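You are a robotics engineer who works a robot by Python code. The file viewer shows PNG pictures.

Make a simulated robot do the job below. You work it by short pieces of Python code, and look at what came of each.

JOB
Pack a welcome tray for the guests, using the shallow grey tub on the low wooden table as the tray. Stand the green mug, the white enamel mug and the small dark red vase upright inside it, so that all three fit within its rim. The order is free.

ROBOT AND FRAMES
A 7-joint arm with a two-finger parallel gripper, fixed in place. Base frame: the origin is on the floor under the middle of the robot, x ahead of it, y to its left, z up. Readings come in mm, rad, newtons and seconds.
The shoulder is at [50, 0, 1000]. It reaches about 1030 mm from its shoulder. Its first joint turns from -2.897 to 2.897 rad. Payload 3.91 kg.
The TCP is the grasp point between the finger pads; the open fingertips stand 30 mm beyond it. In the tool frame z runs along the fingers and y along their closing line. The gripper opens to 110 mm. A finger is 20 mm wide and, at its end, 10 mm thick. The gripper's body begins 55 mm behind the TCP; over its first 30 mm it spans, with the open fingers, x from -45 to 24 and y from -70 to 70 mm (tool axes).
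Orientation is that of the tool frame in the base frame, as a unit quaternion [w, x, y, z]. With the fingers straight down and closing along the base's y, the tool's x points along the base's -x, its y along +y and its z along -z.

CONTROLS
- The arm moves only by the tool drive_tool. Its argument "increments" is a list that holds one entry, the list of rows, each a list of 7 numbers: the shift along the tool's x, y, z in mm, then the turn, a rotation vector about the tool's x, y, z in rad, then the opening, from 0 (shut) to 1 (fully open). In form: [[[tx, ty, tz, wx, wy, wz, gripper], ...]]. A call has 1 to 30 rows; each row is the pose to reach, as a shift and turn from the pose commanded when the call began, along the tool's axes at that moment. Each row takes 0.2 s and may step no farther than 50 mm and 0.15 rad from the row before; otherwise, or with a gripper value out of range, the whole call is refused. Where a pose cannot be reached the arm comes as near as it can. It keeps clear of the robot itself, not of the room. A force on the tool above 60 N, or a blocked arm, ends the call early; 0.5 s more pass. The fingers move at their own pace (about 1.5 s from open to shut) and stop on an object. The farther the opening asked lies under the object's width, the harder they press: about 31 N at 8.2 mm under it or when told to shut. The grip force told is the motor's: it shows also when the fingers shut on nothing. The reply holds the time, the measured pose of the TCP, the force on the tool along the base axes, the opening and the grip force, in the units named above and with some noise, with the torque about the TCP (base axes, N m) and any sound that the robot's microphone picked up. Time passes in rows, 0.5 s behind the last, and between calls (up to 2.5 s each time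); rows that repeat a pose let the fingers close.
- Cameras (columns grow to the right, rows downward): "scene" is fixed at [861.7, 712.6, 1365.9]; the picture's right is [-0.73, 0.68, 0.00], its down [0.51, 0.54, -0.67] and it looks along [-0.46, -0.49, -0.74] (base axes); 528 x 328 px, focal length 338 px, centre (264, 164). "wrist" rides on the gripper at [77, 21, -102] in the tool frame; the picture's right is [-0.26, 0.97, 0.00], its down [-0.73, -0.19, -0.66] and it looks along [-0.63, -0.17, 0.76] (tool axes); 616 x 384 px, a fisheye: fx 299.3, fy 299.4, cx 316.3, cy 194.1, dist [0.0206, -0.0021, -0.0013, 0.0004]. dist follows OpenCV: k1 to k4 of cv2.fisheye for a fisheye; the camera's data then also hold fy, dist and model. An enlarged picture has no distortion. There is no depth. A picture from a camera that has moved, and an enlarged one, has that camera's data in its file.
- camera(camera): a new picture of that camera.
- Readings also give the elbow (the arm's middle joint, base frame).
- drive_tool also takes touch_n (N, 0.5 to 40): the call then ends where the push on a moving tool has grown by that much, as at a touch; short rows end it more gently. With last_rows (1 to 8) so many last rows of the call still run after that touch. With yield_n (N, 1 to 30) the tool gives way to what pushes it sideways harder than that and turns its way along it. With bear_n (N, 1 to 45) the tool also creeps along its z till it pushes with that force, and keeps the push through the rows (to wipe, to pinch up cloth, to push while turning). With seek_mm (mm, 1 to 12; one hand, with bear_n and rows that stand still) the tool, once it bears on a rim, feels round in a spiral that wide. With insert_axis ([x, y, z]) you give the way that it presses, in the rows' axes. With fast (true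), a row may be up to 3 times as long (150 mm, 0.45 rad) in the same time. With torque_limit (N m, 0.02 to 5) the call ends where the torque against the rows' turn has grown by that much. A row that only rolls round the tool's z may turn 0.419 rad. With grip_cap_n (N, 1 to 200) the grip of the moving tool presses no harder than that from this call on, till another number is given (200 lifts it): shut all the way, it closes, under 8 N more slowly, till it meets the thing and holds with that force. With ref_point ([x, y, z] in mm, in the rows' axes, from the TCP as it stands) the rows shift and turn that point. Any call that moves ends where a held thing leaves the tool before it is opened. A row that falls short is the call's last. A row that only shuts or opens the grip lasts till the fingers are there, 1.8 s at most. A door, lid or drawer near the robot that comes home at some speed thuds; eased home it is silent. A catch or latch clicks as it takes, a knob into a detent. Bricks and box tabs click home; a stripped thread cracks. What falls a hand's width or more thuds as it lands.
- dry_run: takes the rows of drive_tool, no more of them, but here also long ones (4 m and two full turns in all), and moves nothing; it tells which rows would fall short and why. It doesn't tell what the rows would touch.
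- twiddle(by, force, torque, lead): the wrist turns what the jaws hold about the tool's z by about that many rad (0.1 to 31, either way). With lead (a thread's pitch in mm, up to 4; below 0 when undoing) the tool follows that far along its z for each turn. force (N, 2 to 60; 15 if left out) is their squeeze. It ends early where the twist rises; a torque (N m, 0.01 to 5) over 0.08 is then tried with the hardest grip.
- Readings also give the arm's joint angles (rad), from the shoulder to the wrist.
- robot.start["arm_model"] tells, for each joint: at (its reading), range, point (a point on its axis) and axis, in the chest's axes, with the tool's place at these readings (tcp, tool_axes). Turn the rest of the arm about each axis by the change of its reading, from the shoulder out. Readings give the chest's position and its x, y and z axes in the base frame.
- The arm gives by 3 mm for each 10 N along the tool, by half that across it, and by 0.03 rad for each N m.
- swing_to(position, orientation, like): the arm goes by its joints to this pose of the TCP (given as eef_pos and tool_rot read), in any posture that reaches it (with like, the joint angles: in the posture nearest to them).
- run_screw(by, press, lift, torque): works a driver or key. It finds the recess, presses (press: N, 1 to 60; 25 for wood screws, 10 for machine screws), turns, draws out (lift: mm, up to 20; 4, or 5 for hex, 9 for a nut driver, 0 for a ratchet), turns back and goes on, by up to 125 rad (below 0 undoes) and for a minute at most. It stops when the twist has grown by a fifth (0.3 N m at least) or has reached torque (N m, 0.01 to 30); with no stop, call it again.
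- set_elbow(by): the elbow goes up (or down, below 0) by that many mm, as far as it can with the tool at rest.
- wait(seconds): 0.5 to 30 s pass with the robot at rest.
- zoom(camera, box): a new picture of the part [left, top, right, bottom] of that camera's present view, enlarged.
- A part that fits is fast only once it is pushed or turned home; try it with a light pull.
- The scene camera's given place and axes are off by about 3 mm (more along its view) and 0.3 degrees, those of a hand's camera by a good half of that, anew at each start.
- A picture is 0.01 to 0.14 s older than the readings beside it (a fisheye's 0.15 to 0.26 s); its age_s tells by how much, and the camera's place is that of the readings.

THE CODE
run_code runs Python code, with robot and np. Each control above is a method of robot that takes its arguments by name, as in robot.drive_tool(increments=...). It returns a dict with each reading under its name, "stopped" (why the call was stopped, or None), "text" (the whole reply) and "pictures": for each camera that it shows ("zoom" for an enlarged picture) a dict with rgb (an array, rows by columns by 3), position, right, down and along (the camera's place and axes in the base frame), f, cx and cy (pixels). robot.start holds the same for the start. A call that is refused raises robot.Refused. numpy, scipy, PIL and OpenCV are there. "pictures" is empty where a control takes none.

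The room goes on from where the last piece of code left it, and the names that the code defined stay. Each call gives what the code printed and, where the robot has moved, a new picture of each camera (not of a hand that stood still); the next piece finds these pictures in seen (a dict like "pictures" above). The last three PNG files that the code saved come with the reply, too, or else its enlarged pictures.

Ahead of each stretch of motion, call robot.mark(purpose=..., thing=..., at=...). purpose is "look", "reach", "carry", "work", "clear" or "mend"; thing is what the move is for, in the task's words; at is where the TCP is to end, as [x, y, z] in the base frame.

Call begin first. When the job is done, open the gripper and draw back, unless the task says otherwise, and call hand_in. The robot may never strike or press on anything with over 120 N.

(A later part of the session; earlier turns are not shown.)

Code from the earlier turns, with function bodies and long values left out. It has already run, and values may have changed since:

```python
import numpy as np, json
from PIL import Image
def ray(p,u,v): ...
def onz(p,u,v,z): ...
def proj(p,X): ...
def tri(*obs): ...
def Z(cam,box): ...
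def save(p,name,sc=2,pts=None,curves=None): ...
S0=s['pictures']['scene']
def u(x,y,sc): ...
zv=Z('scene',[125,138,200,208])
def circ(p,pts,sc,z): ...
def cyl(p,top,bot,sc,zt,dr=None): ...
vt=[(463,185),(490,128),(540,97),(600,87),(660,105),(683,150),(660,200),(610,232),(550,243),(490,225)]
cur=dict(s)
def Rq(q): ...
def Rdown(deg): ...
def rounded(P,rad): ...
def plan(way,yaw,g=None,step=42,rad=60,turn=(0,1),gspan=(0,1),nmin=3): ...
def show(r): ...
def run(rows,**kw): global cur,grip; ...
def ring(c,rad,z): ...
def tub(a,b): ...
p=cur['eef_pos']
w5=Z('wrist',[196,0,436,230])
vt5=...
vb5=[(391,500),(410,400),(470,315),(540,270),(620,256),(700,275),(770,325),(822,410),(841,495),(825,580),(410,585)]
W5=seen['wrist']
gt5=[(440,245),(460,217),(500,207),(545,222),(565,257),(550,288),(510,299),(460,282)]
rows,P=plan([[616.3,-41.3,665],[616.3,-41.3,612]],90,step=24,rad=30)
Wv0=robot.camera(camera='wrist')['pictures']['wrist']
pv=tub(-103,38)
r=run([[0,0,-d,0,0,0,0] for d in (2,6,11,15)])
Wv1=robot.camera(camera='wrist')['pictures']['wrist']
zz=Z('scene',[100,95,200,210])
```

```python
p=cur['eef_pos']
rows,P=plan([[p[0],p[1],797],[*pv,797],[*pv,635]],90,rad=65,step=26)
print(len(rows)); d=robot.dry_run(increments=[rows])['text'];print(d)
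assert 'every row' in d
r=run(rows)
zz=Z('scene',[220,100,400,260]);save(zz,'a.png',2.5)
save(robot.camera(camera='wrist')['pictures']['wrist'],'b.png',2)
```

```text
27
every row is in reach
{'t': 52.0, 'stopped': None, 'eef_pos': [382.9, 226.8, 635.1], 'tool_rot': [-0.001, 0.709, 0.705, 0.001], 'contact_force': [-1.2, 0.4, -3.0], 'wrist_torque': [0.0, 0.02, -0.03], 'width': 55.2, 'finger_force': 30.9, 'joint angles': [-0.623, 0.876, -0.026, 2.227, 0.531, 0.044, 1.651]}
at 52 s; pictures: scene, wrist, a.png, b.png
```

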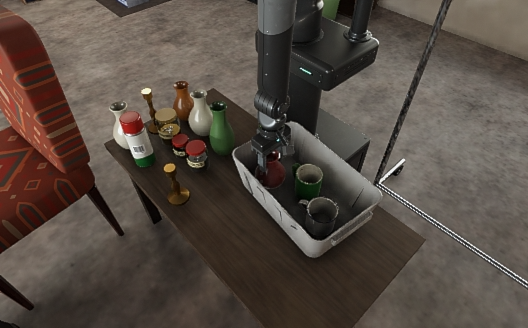

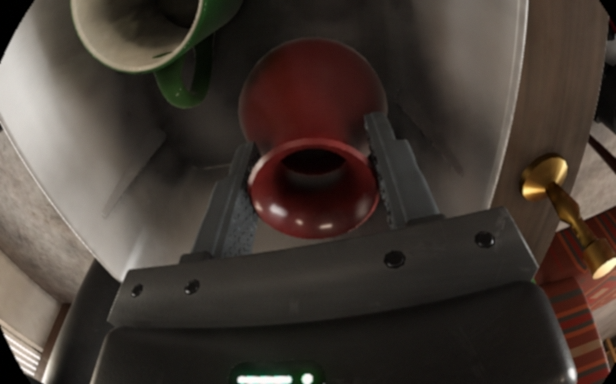

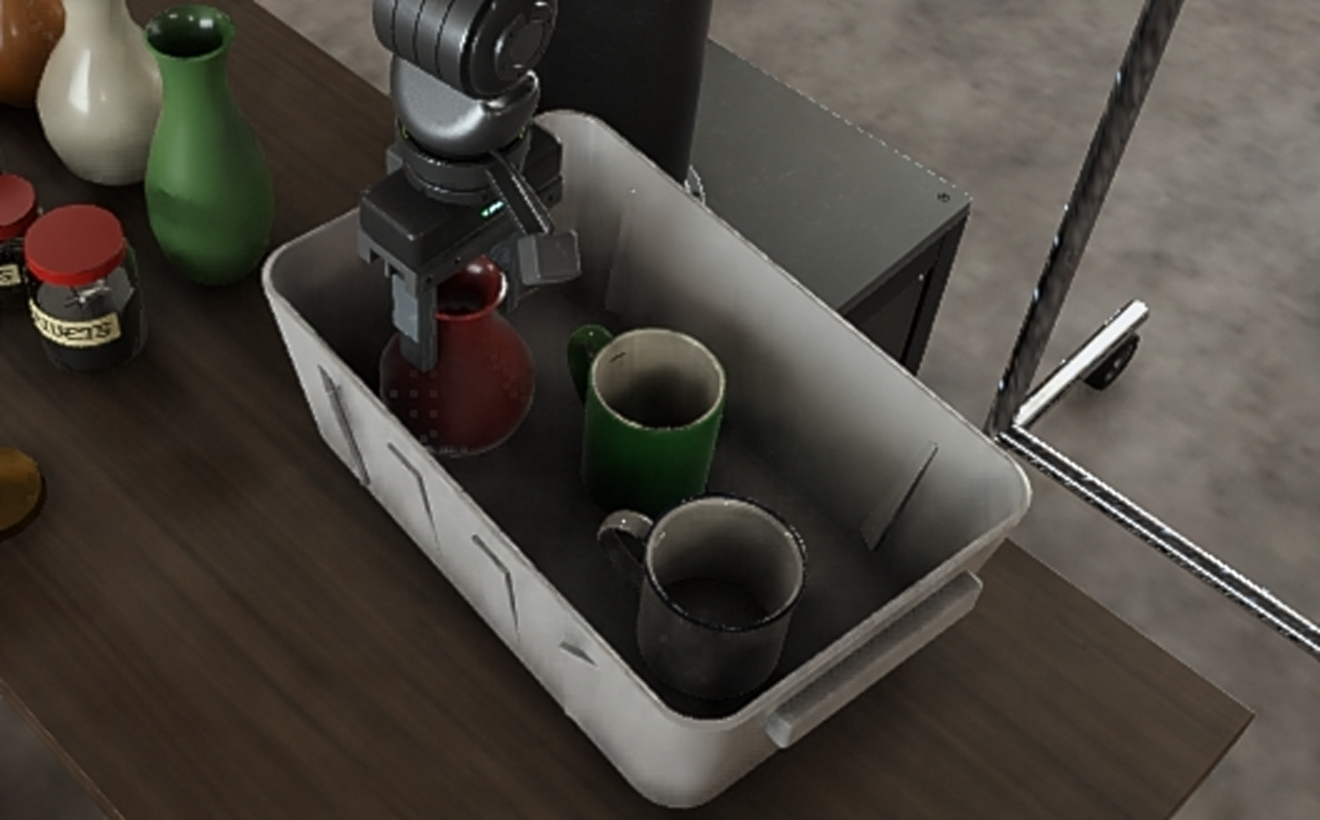

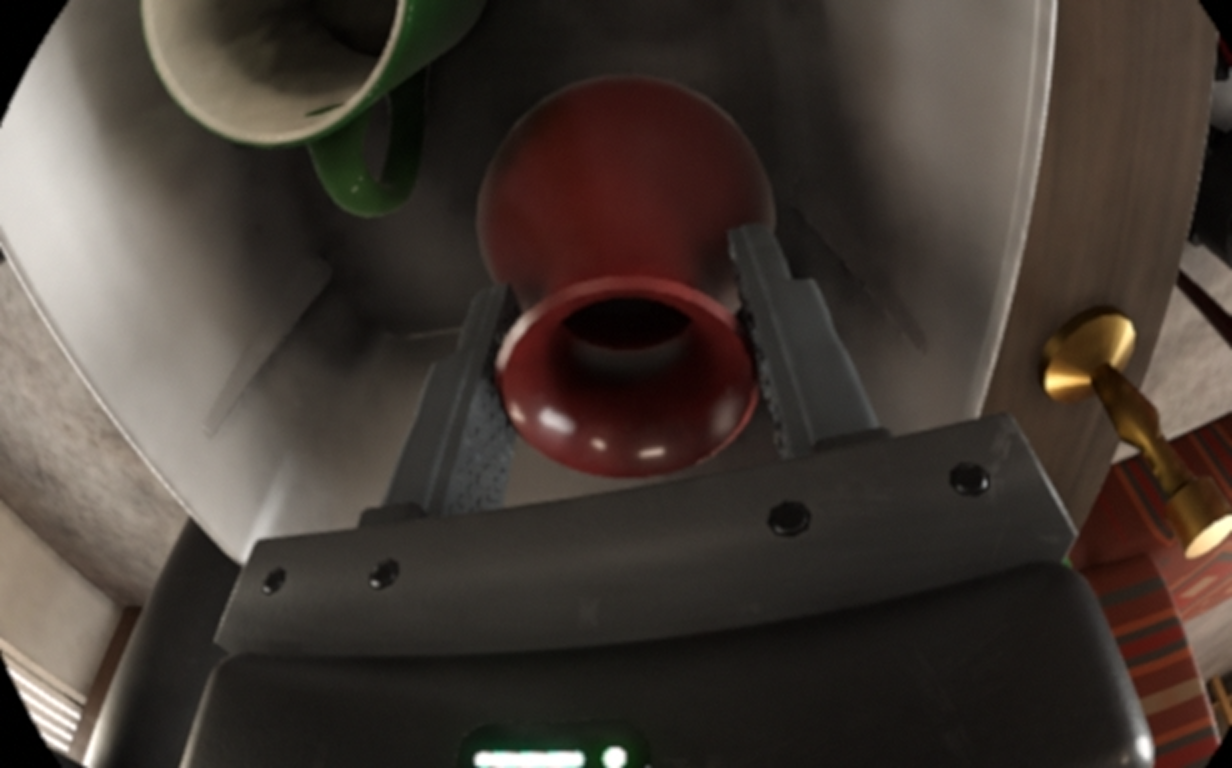

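```python
rows=[[0,0,d,0,0,0,0] for d in (4,8,11,13,15,16.5,18,19.5,21,22.5,24,25.5)]
r=run(rows,touch_n=4)
assert r['stopped'] and 'force' in r['stopped'] and 613<r['eef_pos'][2]<621
p=cur['eef_pos']
robot.mark(purpose='clear',thing='small dark red vase',at=[p[0],p[1],830])
r=run([[0,0,0,0,0,0,0.8]])
assert r['width']>80
rows,P=plan([[p[0],p[1],830]],90,g=1.0,step=32,gspan=(0.3,0.5))
r=run(rows)
zf=Z('scene',[225,115,390,262]);save(zf,'a.png',3)
Sf=robot.camera(camera='scene')['pictures']['scene']
save({**Sf,'rgb':(0.5*Sf['rgb']+0.5*S0['rgb']).astype(np.uint8)},'b.png',3)
Wf=robot.camera(camera='wrist')['pictures']['wrist'];save(Wf,'c.png',2)
```

```text
{'t': 54.3, 'stopped': "stopped in row 9: the force on the tool changed by as much as was asked; the commanded pose now lies on the row's line, as far along as the tool got", 'eef_pos': [383.4, 228.5, 618.1], 'tool_rot': [-0.001, 0.709, 0.705, 0.001], 'contact_force': [0.1, 0.2, -2.2], 'wrist_torque': [0.0, -0.02, 0.03], 'width': 55.2, 'finger_force': 31.3, 'joint angles': [-0.609, 0.922, -0.009, 2.204, 0.532, 0.017, 1.644]}
{'t': 55.2, 'stopped': None, 'eef_pos': [385.0, 227.9, 617.3], 'tool_rot': [-0.001, 0.709, 0.705, 0.001], 'contact_force': [-0.6, 1.6, 0.4], 'wrist_torque': [0.01, 0.03, 0.02], 'width': 88.2, 'finger_force': 0.0, 'joint angles': [-0.606, 0.922, -0.007, 2.206, 0.532, 0.014, 1.644]}
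{'t': 57.5, 'stopped': None, 'eef_pos': [382.2, 229.2, 829.8], 'tool_rot': [-0.001, 0.706, 0.709, -0.002], 'contact_force': [-0.3, 0.2, -0.1], 'wrist_torque': [0.04, 0.0, 0.01], 'width': 110.3, 'finger_force': 0.1, 'joint angles': [-0.984, 0.407, -0.428, 2.307, 0.36, 0.489, 1.834]}
at 58 s; pictures: scene, wrist, a.png, b.png, c.png
```

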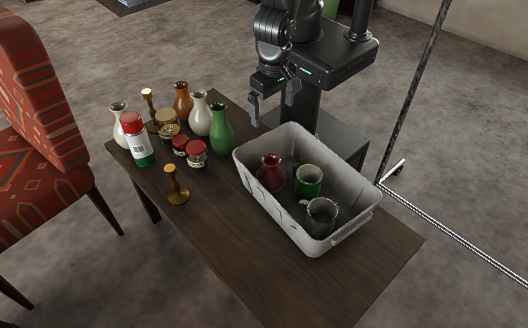

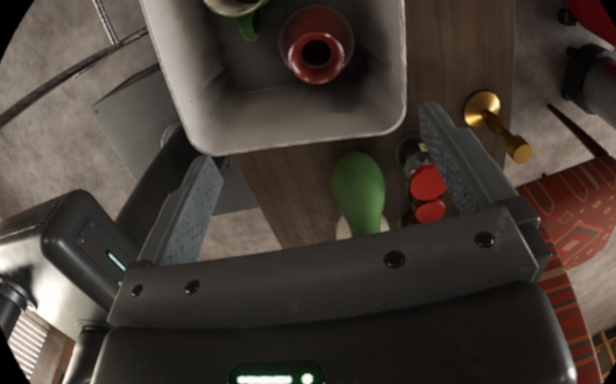

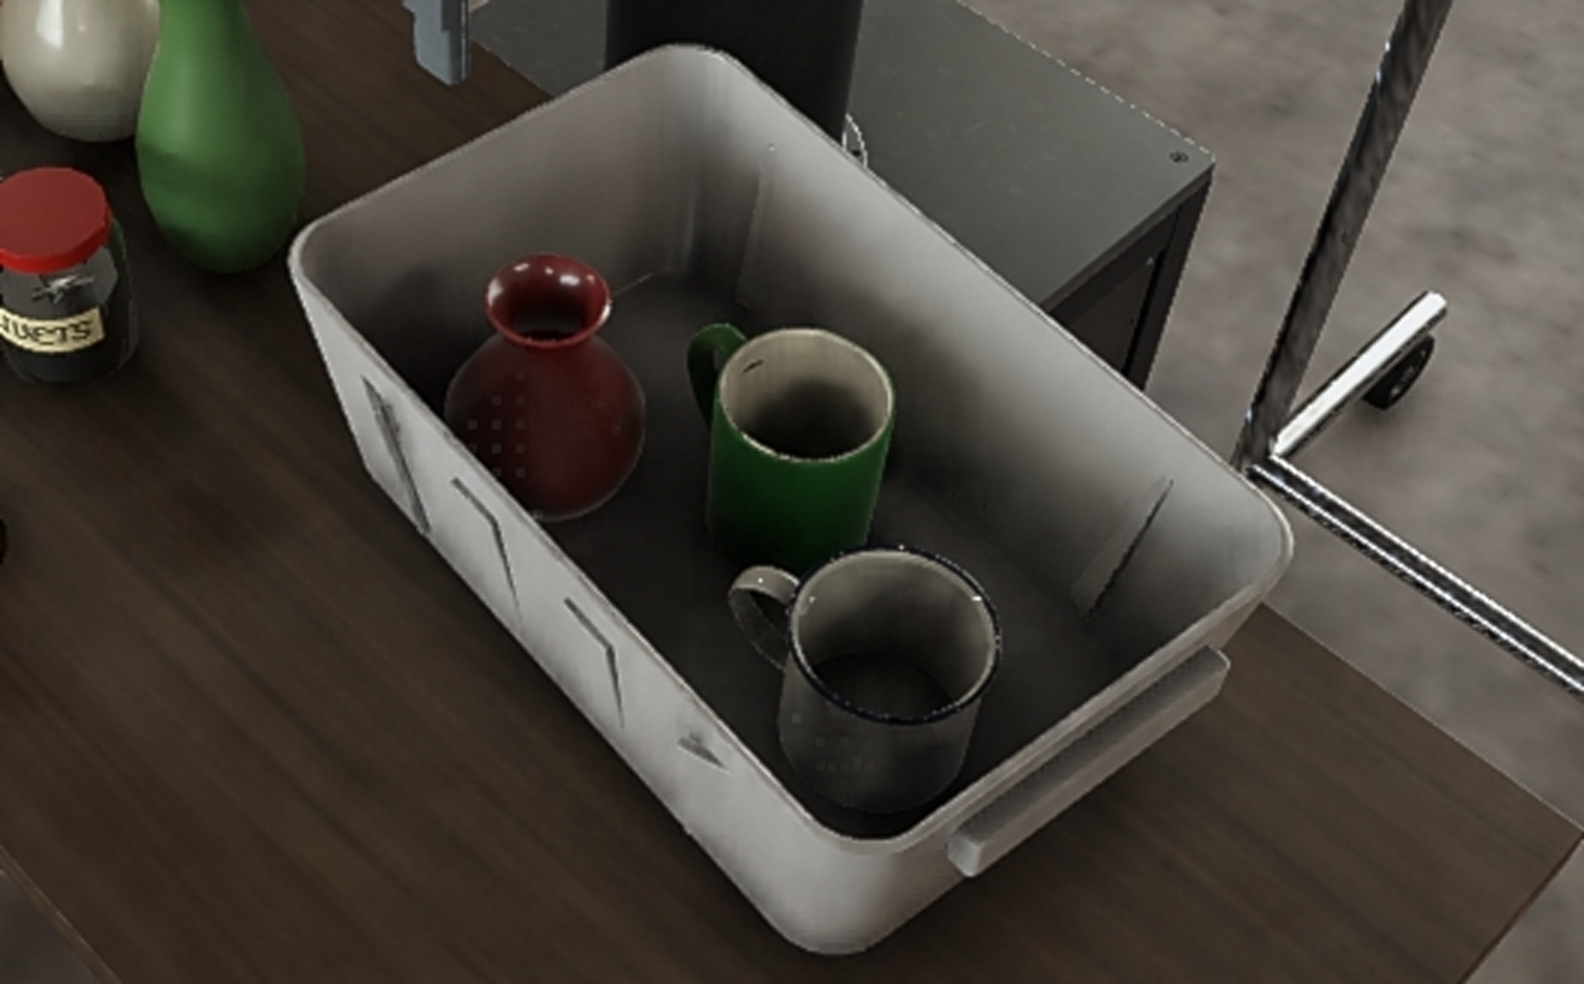

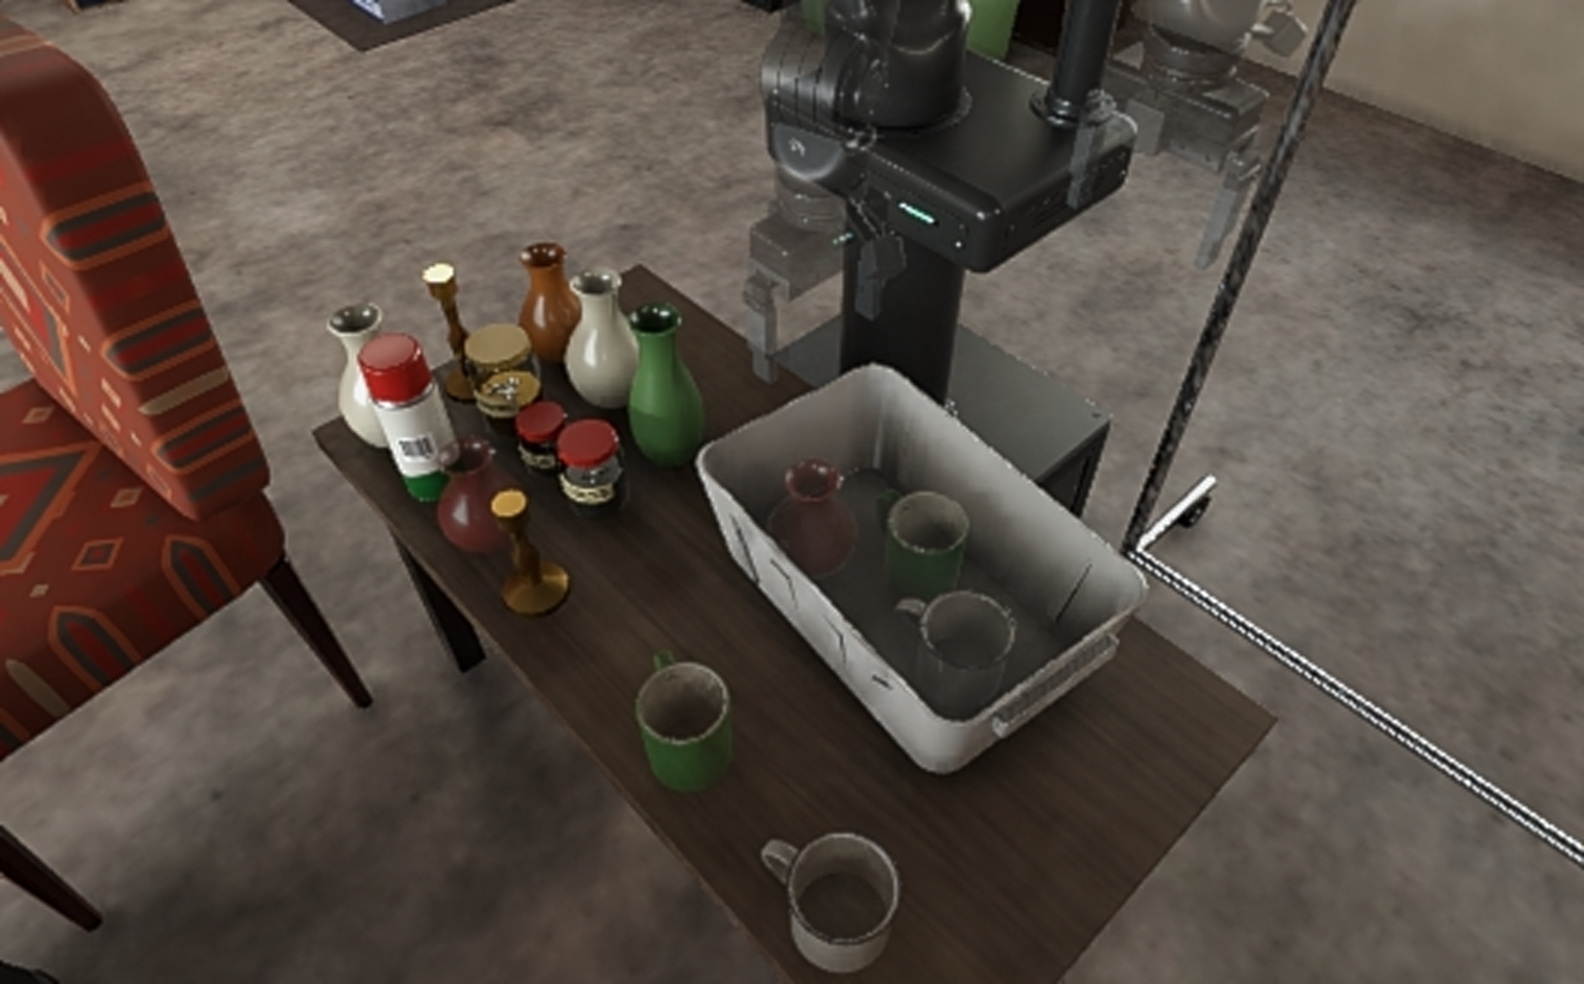

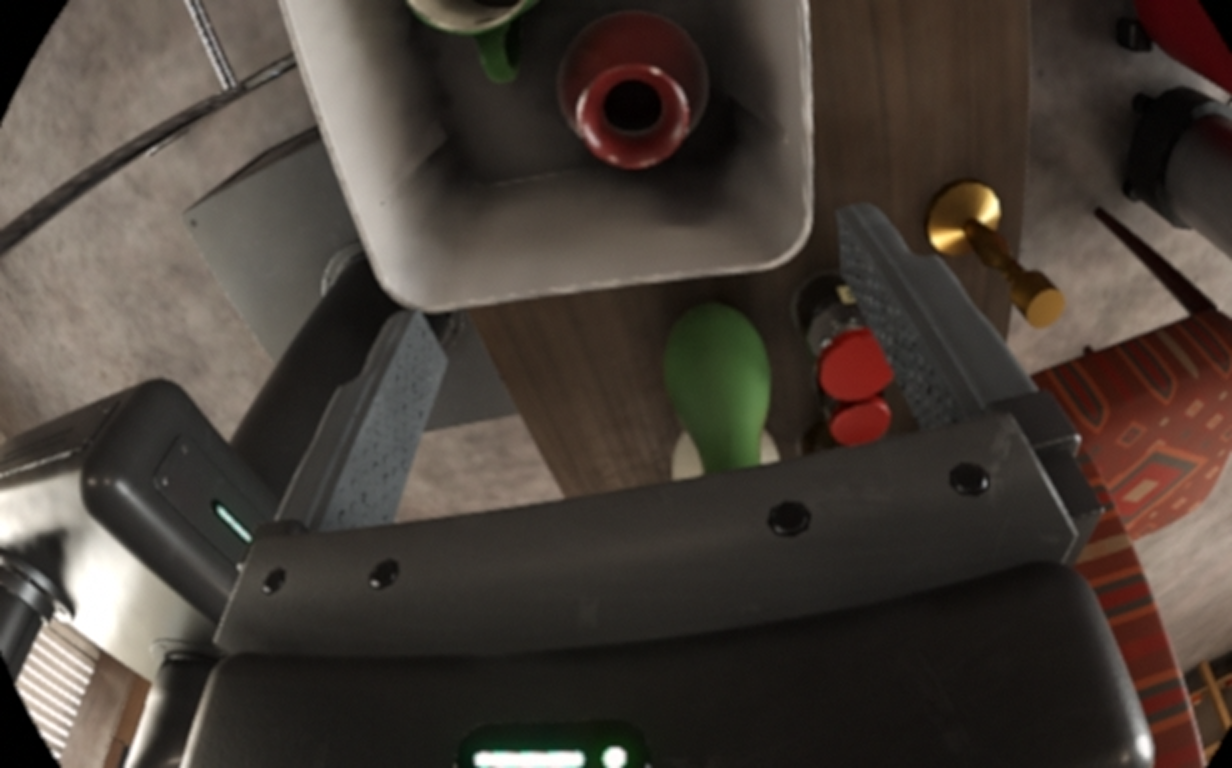

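Request:
hand_in()

```text
Handed in.
```

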